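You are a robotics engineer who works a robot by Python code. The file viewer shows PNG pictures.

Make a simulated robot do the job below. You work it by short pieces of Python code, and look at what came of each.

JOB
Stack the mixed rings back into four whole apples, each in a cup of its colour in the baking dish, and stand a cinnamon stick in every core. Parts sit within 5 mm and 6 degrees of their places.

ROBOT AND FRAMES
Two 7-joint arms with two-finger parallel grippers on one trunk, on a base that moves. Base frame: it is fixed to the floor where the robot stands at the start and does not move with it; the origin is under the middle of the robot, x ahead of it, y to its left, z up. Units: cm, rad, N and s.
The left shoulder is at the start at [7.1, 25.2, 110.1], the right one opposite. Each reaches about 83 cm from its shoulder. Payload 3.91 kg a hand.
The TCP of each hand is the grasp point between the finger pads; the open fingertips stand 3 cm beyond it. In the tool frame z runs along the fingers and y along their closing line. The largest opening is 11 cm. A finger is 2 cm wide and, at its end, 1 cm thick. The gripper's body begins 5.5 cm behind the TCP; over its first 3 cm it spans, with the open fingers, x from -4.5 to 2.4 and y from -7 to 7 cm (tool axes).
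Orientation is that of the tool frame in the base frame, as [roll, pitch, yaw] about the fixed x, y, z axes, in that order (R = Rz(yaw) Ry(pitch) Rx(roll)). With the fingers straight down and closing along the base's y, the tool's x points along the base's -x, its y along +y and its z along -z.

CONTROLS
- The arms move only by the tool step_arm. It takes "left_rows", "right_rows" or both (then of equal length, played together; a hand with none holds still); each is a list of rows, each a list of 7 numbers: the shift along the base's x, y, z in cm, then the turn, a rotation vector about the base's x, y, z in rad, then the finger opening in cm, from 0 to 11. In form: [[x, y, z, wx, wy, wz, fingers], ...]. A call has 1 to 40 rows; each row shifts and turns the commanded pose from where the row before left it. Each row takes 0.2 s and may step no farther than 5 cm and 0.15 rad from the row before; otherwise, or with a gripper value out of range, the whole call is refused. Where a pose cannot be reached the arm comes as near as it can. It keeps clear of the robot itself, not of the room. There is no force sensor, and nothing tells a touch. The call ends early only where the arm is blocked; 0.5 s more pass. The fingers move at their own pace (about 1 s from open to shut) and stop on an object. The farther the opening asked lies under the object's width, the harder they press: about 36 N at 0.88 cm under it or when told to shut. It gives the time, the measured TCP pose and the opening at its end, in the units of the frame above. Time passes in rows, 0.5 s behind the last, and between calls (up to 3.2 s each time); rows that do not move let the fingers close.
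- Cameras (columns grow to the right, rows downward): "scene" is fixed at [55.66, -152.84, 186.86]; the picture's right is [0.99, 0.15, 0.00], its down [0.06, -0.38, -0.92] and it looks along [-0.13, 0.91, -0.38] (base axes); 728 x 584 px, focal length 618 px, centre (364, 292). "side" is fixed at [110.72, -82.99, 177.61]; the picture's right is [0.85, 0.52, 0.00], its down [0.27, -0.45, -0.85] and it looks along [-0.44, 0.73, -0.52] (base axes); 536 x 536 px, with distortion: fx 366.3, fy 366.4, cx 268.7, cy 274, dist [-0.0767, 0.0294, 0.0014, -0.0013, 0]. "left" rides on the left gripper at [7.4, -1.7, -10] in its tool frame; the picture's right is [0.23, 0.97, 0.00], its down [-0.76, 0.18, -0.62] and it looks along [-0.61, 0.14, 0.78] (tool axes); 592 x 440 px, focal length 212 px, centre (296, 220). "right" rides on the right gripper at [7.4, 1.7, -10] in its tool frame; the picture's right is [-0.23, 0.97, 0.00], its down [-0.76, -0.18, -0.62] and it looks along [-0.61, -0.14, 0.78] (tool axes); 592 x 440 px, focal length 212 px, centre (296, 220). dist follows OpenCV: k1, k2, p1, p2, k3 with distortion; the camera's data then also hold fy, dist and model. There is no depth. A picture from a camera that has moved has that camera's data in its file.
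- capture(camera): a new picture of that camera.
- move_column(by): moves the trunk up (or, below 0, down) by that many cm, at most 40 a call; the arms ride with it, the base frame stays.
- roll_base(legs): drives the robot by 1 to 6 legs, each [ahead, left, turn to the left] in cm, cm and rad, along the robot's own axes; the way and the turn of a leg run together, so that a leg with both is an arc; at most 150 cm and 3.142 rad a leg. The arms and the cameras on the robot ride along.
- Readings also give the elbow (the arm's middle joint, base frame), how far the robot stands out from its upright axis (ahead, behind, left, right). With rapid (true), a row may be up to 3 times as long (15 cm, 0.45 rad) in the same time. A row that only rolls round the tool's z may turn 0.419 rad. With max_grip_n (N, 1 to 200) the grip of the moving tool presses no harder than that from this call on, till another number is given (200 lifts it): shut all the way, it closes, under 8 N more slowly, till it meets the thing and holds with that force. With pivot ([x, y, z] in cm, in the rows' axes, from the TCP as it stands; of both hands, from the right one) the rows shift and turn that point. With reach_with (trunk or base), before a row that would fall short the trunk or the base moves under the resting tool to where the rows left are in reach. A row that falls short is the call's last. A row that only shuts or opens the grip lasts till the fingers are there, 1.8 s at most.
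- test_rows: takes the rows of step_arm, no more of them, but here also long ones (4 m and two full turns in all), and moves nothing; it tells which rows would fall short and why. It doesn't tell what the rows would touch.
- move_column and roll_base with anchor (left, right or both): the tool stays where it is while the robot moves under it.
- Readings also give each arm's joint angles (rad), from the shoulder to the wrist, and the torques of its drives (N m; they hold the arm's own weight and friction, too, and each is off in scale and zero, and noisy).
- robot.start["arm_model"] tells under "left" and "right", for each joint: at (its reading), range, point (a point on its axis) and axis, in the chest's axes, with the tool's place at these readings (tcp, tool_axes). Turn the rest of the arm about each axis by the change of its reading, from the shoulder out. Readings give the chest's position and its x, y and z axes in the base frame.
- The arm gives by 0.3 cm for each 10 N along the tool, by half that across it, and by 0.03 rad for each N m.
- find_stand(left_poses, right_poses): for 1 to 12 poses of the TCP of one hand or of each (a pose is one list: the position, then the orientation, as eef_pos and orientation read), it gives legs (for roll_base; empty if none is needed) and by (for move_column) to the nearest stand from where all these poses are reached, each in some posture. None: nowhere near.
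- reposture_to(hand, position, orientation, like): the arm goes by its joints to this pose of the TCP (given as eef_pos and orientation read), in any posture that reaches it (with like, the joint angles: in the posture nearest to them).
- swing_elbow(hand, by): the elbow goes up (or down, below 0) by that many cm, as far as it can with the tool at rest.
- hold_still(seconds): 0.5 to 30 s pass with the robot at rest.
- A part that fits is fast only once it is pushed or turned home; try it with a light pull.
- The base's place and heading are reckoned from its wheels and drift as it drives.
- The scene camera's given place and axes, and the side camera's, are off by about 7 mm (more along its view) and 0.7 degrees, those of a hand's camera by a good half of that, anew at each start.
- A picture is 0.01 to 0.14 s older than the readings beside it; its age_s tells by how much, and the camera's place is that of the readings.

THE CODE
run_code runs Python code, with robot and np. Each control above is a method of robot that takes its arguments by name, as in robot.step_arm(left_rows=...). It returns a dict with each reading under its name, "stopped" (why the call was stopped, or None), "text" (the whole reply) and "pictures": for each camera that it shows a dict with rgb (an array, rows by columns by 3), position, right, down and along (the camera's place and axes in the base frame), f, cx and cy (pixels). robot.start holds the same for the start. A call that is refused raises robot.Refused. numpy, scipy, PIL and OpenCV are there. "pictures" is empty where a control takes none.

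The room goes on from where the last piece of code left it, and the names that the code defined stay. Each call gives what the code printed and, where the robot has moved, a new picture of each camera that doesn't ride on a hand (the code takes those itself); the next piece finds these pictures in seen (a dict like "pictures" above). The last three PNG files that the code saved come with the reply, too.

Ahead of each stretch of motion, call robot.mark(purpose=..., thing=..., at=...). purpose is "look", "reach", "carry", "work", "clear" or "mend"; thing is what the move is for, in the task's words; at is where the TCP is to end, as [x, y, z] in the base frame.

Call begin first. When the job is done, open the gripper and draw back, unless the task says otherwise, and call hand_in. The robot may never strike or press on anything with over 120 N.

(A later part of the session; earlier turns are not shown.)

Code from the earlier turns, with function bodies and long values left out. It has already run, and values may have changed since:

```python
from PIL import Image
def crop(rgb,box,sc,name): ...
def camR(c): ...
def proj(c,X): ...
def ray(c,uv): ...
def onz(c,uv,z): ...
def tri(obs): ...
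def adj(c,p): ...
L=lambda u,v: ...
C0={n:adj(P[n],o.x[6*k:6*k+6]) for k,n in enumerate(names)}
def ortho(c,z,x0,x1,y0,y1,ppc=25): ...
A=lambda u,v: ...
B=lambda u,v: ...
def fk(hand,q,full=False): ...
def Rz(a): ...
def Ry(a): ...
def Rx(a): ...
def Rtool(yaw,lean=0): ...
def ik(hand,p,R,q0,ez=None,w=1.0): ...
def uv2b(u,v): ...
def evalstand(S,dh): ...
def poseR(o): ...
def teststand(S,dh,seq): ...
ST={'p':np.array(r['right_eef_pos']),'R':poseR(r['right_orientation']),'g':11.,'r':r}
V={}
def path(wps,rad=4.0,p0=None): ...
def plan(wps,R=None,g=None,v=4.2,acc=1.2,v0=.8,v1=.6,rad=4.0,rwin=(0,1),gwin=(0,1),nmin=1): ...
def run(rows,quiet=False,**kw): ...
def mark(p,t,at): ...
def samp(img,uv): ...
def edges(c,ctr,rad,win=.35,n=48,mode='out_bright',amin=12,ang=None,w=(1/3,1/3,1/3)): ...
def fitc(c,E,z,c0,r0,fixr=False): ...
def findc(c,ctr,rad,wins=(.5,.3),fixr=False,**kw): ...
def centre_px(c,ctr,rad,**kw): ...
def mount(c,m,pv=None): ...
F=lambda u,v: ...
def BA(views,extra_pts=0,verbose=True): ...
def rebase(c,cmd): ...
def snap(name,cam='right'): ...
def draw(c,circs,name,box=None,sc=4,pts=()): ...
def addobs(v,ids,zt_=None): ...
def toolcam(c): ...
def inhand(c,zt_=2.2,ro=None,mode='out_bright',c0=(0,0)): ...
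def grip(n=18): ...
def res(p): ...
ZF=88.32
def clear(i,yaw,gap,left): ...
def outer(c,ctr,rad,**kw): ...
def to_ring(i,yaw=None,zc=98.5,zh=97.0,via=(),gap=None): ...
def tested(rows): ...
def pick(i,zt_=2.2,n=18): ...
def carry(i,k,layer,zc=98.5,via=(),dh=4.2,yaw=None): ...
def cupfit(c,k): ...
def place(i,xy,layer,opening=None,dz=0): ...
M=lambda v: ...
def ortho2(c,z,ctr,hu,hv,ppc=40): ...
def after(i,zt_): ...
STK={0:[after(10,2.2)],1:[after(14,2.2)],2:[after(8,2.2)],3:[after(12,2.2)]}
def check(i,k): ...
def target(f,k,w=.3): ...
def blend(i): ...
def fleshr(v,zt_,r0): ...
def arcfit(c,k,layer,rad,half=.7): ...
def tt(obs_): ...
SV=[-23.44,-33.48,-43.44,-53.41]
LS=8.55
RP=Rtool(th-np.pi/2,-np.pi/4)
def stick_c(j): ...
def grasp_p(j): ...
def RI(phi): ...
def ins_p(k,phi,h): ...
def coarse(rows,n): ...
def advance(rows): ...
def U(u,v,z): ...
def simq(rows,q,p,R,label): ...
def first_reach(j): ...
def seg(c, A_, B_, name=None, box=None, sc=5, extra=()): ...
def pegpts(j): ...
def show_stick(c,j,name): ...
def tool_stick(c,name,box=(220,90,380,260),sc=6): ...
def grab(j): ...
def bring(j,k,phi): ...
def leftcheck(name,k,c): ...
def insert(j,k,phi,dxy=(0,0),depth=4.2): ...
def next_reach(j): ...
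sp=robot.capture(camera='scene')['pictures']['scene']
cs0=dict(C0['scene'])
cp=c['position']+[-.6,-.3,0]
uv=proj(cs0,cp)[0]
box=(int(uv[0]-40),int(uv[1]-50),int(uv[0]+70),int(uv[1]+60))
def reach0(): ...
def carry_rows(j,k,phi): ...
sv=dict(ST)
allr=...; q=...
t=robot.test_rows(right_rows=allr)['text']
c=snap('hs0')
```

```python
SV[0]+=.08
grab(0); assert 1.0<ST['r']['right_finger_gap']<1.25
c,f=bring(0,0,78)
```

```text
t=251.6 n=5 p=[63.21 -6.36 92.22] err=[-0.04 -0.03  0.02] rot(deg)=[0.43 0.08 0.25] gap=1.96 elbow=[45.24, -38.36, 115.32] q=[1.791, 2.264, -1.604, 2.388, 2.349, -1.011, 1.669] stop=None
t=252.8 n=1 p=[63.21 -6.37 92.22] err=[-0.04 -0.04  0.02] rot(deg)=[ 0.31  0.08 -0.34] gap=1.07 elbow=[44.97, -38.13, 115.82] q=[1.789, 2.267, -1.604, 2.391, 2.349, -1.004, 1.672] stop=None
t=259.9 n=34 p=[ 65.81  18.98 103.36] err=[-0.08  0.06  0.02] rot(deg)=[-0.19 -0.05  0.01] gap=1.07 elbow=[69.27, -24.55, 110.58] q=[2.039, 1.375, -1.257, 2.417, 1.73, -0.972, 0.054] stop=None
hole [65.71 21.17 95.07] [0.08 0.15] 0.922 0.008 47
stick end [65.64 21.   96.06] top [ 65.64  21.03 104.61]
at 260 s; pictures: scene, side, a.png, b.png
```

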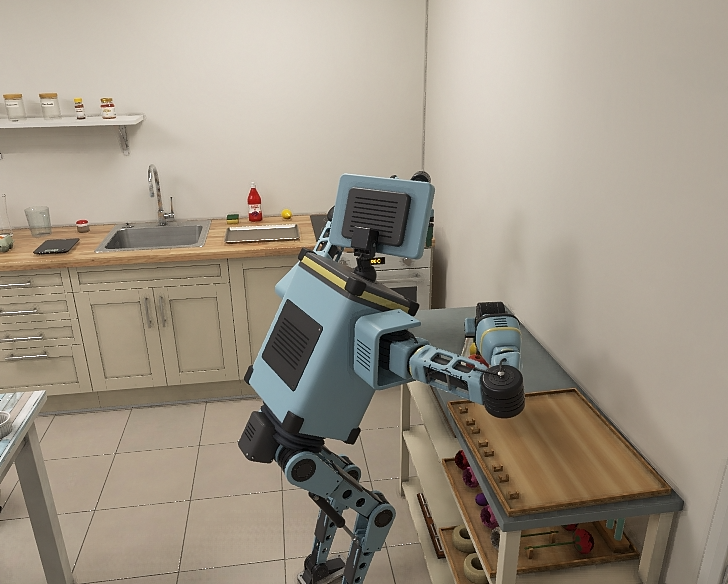

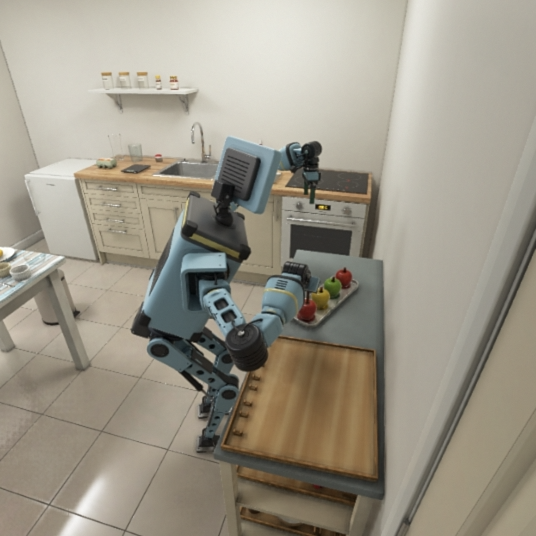

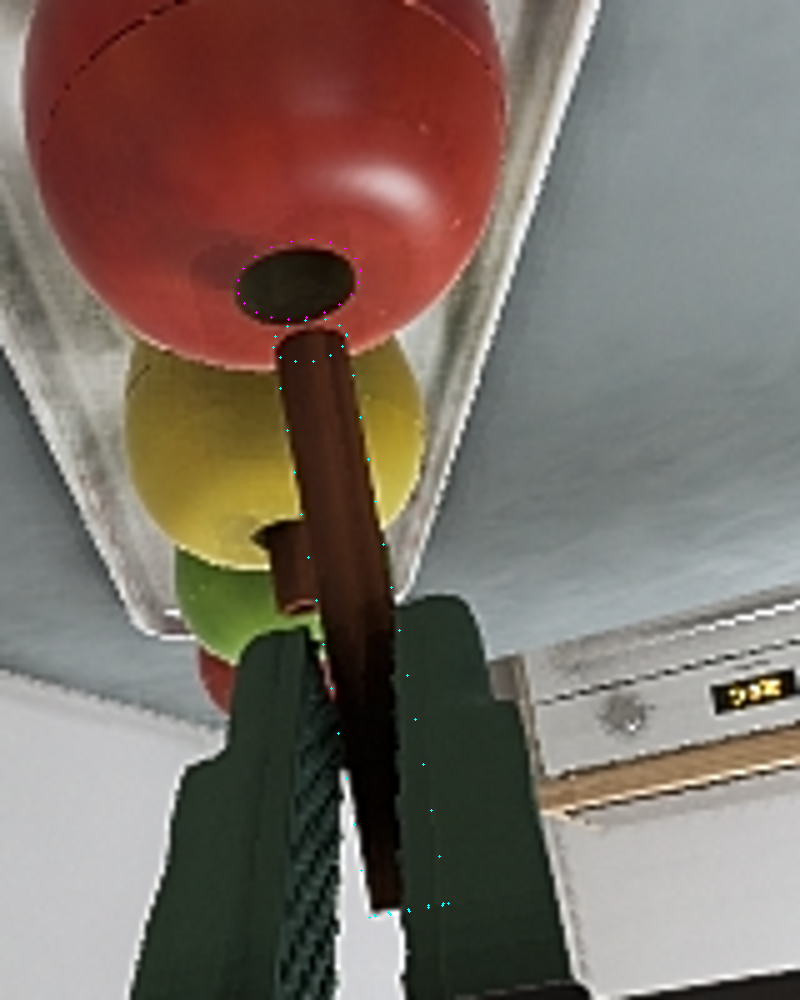

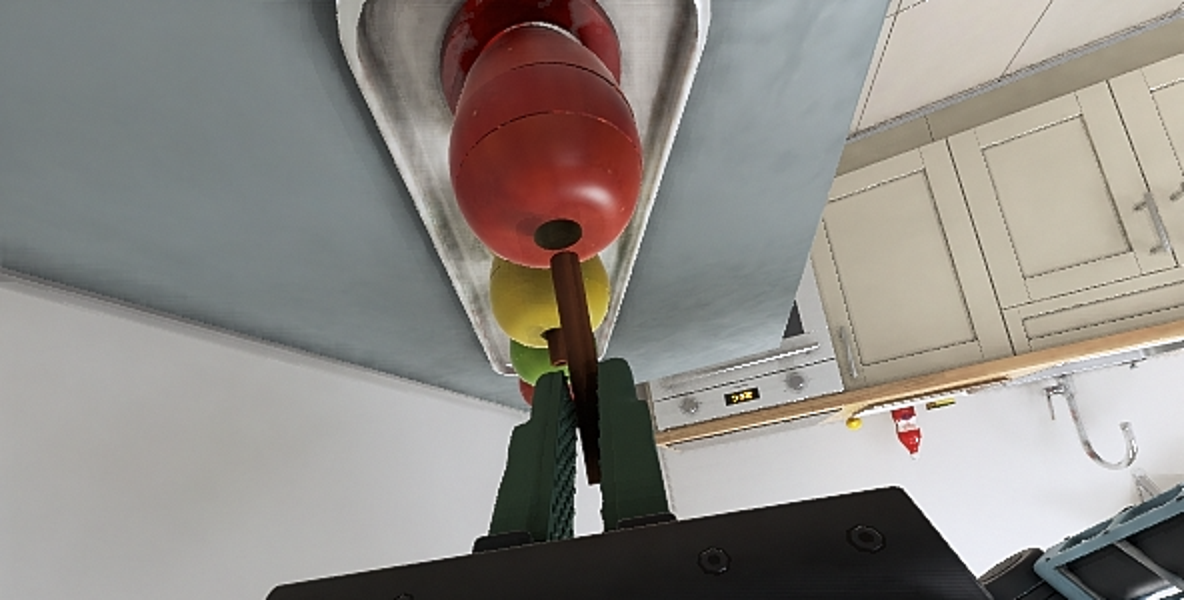

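```python
c=insert(0,0,78,(.08,.05),depth=4.1)
```

```text
t=261.8 n=7 p=[65.79 18.98 98.37] err=[-0.18  0.01  0.13] rot(deg)=[-0.19 -0.05  0.01] gap=1.07 elbow=[68.75, -24.9, 109.53] q=[1.913, 1.396, -1.325, 2.442, 1.583, -0.859, 0.038] stop=None
t=262.3 n=1 p=[65.79 18.99 98.36] err=[-0.18  0.02  0.12] rot(deg)=[-0.2   0.04  0.09] gap=3.0 elbow=[68.75, -24.9, 109.53] q=[1.913, 1.396, -1.325, 2.442, 1.583, -0.859, 0.038] stop=None
at 262 s; pictures: scene, side, a.png, b.png
```

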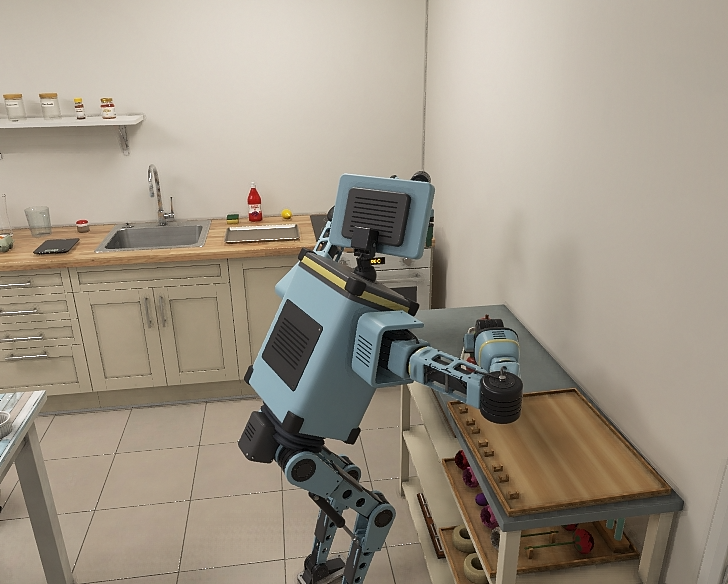

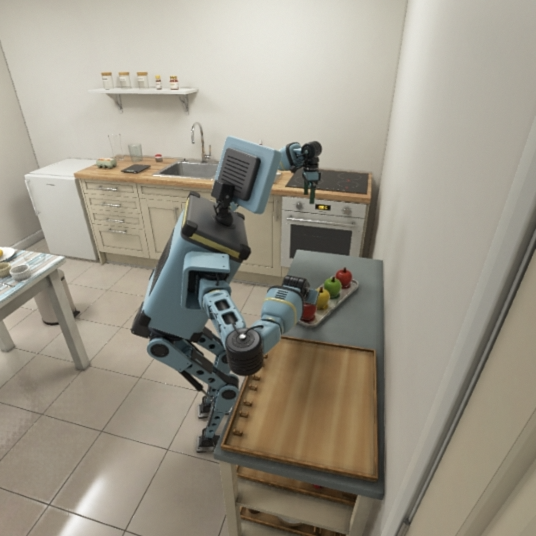

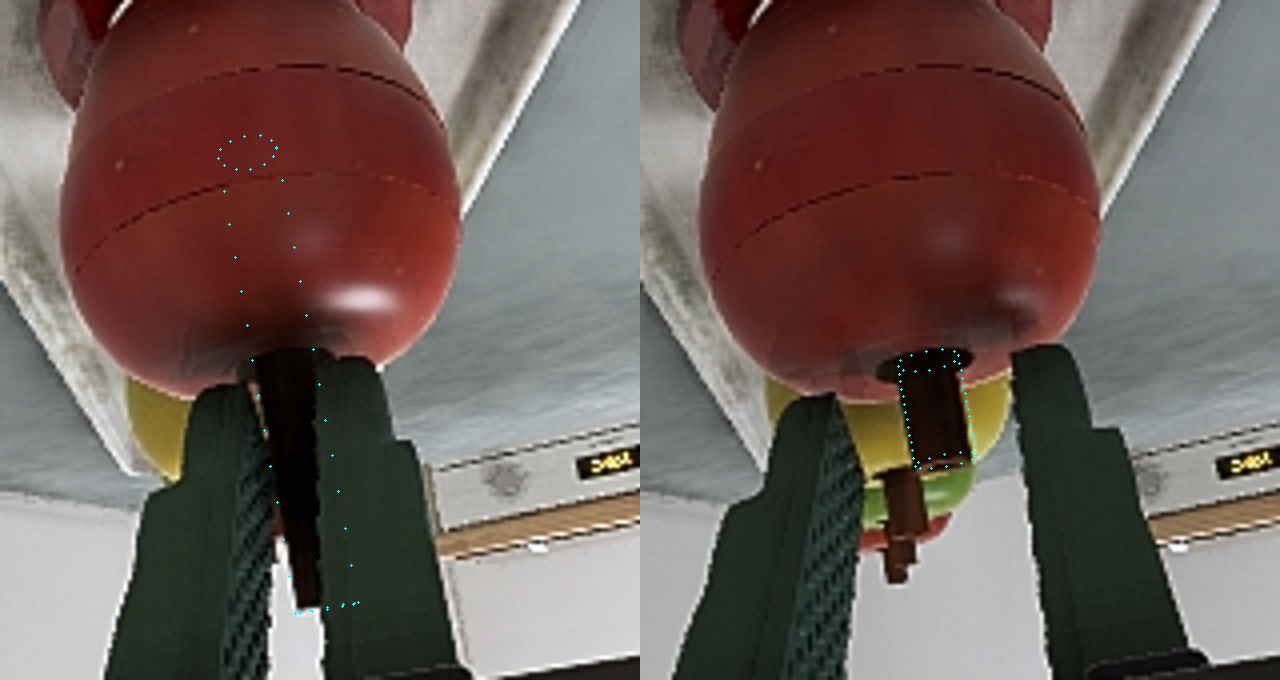

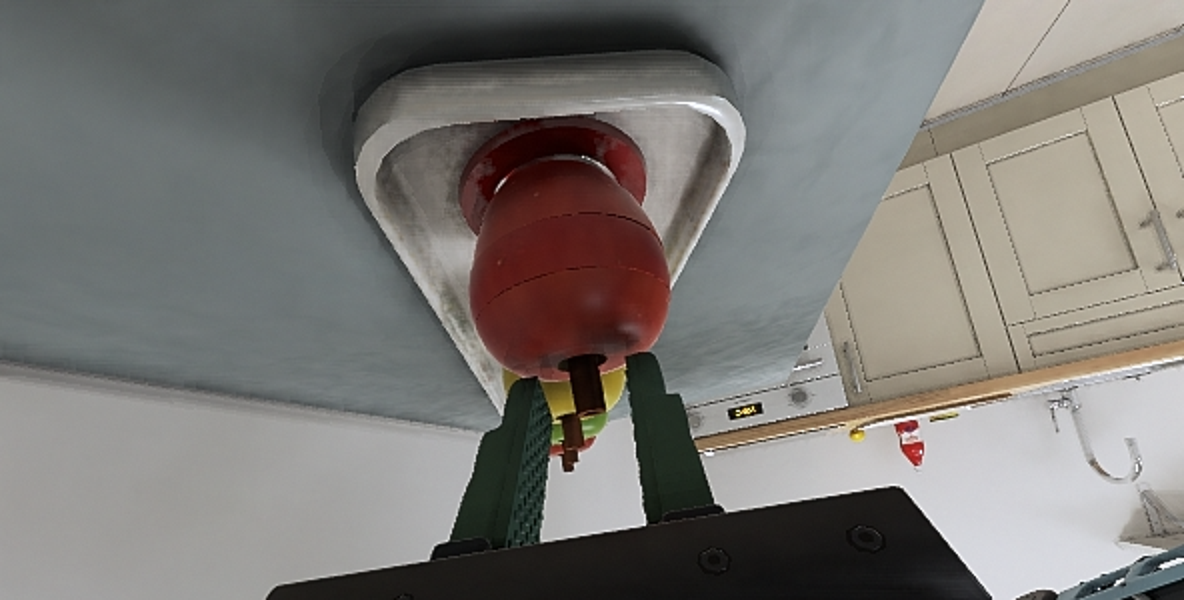

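```python
end=U(80,-14,109); mark("clear","finished apples",end)
p=ST['p']
run(tested(plan([p-ST['R'][:,2]*6+U(.8,0,1),end],None,11.,rad=5,gwin=(.3,.31),v0=.8)))
c=snap('final'); ims=[]
for k in range(4):
    B_=np.array([*STK[k][-1][:2],ZF+.03]); uv=proj(c,B_+[0,0,4.5])[0]
    box=(int(uv[0]-40),int(uv[1]-45),int(uv[0]+40),int(uv[1]+45))
    ims.append(seg(c,B_+[0,0,6.7],B_+[0,0,LS],None,box,5))
Image.fromarray(np.hstack(ims)).save('a.png'); crop(c['rgb'],(150,20,500,260),4,'b.png')
sp=robot.capture(camera='side')['pictures']['side']; sq=robot.capture(camera='scene')['pictures']['scene']; cl=snap('finalL','left')
Image.fromarray(np.hstack([np.array(Image.fromarray(a_).crop(b_).resize((540,540),Image.BICUBIC)) for a_,b_ in ((sp['rgb'],(280,250,370,340)),(sq['rgb'],(440,300,530,390)),(cl['rgb'],(0,0,200,200)))])).save('c.png')
```

```text
t=264.4 n=8 p=[ 80.06  12.49 108.96] err=[-0.19 -0.01 -0.04] rot(deg)=[-0.13 -0.04  0.01] gap=11.0 elbow=[68.1, -26.33, 111.1] q=[2.019, 1.433, -1.114, 1.918, 2.07, -1.244, -0.496] stop=None
at 264 s; pictures: scene, side, a.png, b.png, c.png
```

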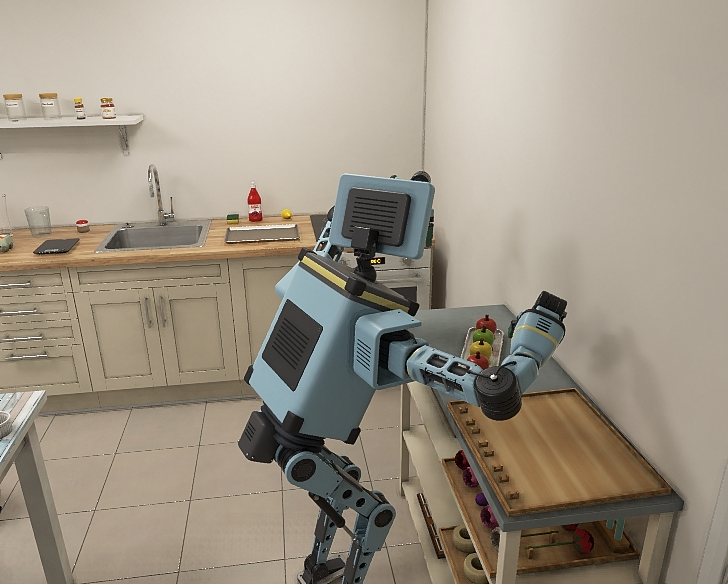

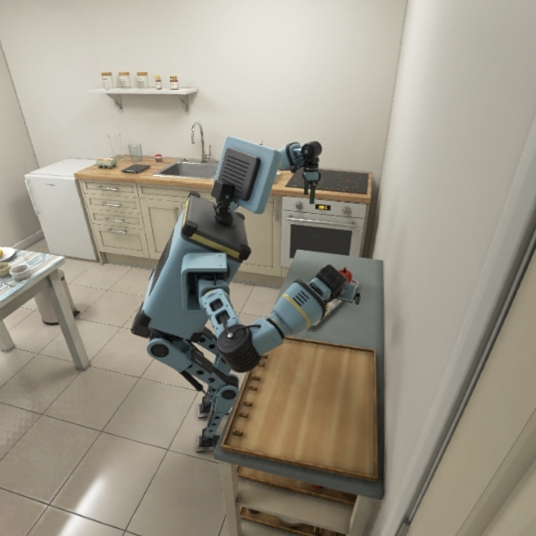

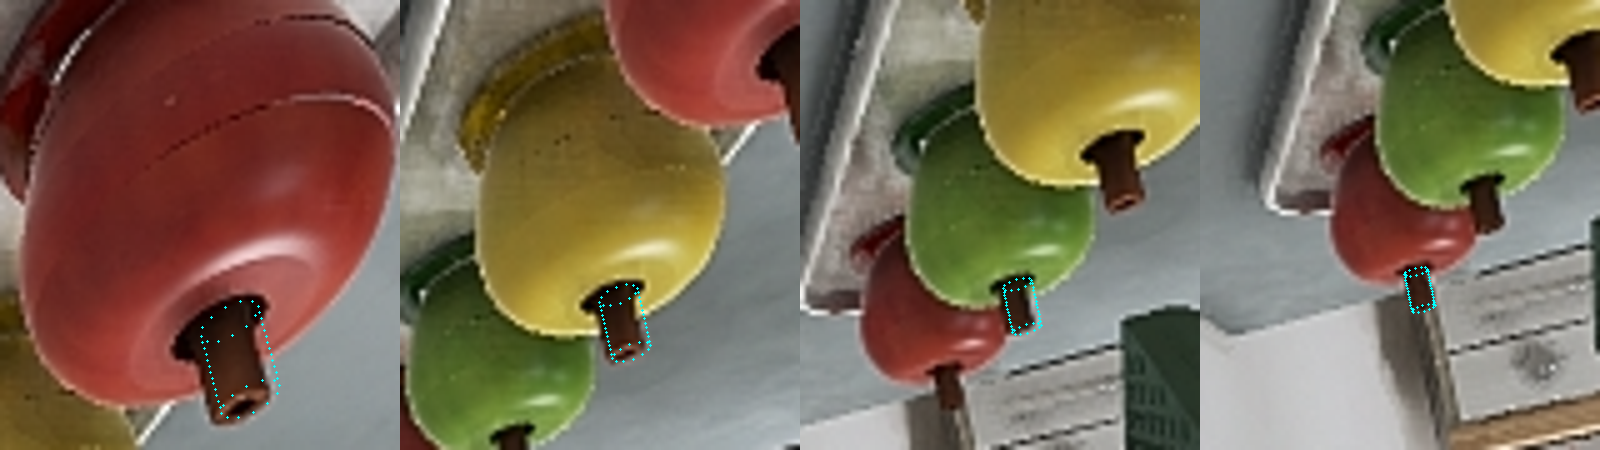

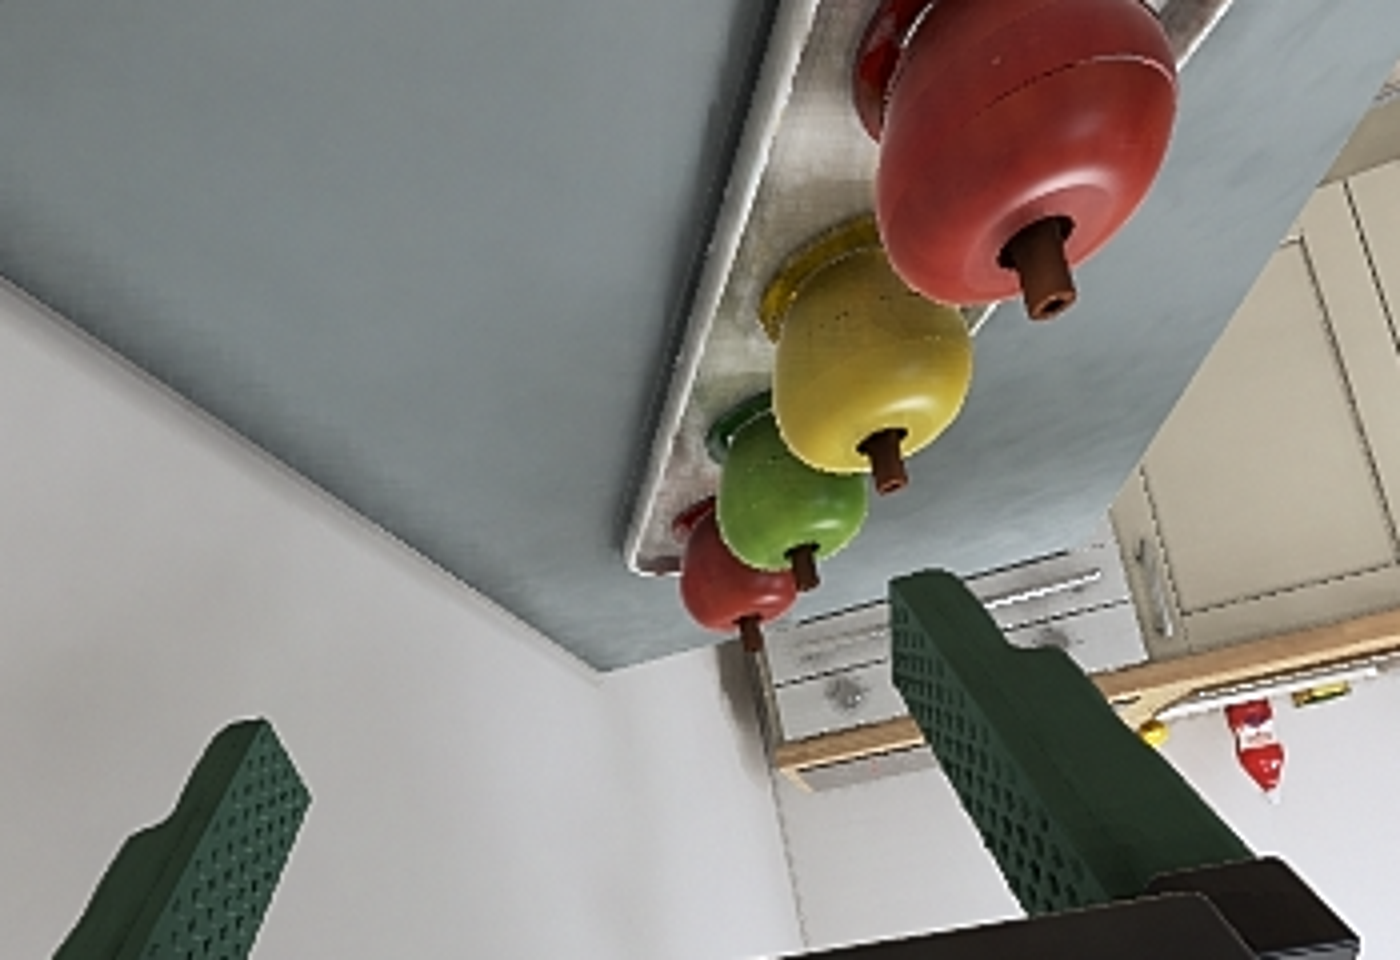

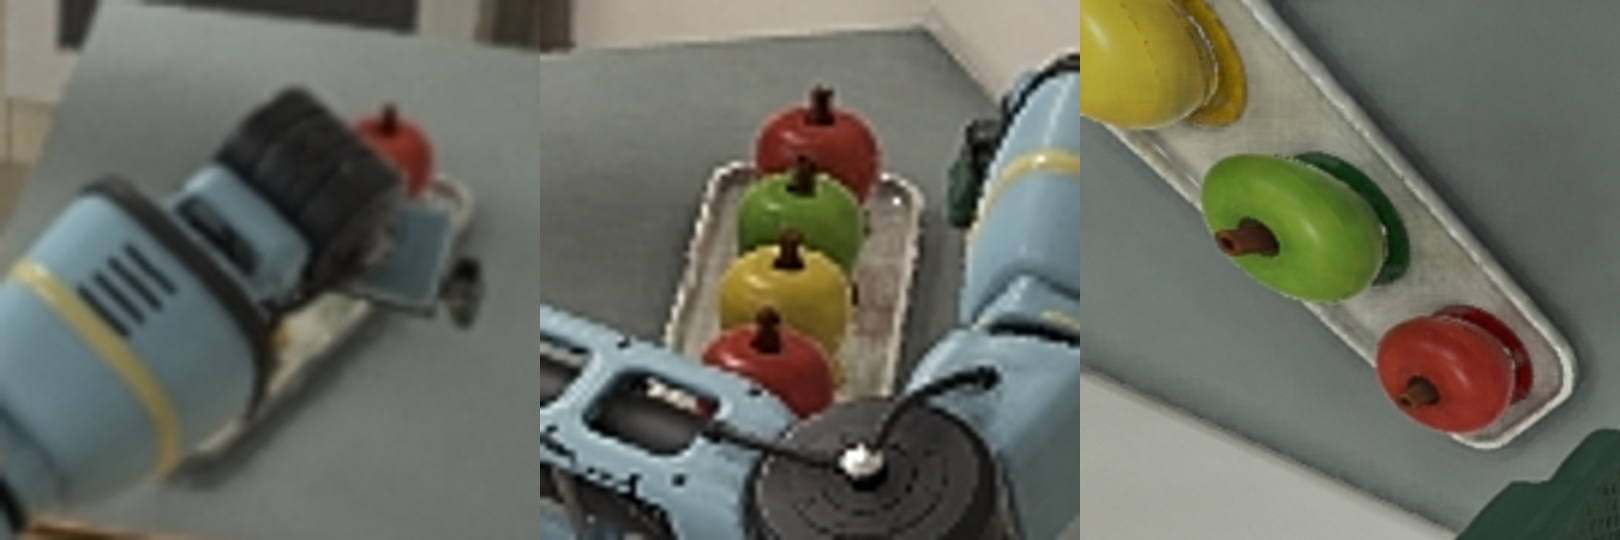

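Request:
hand_in()

```text
Handed in.
```

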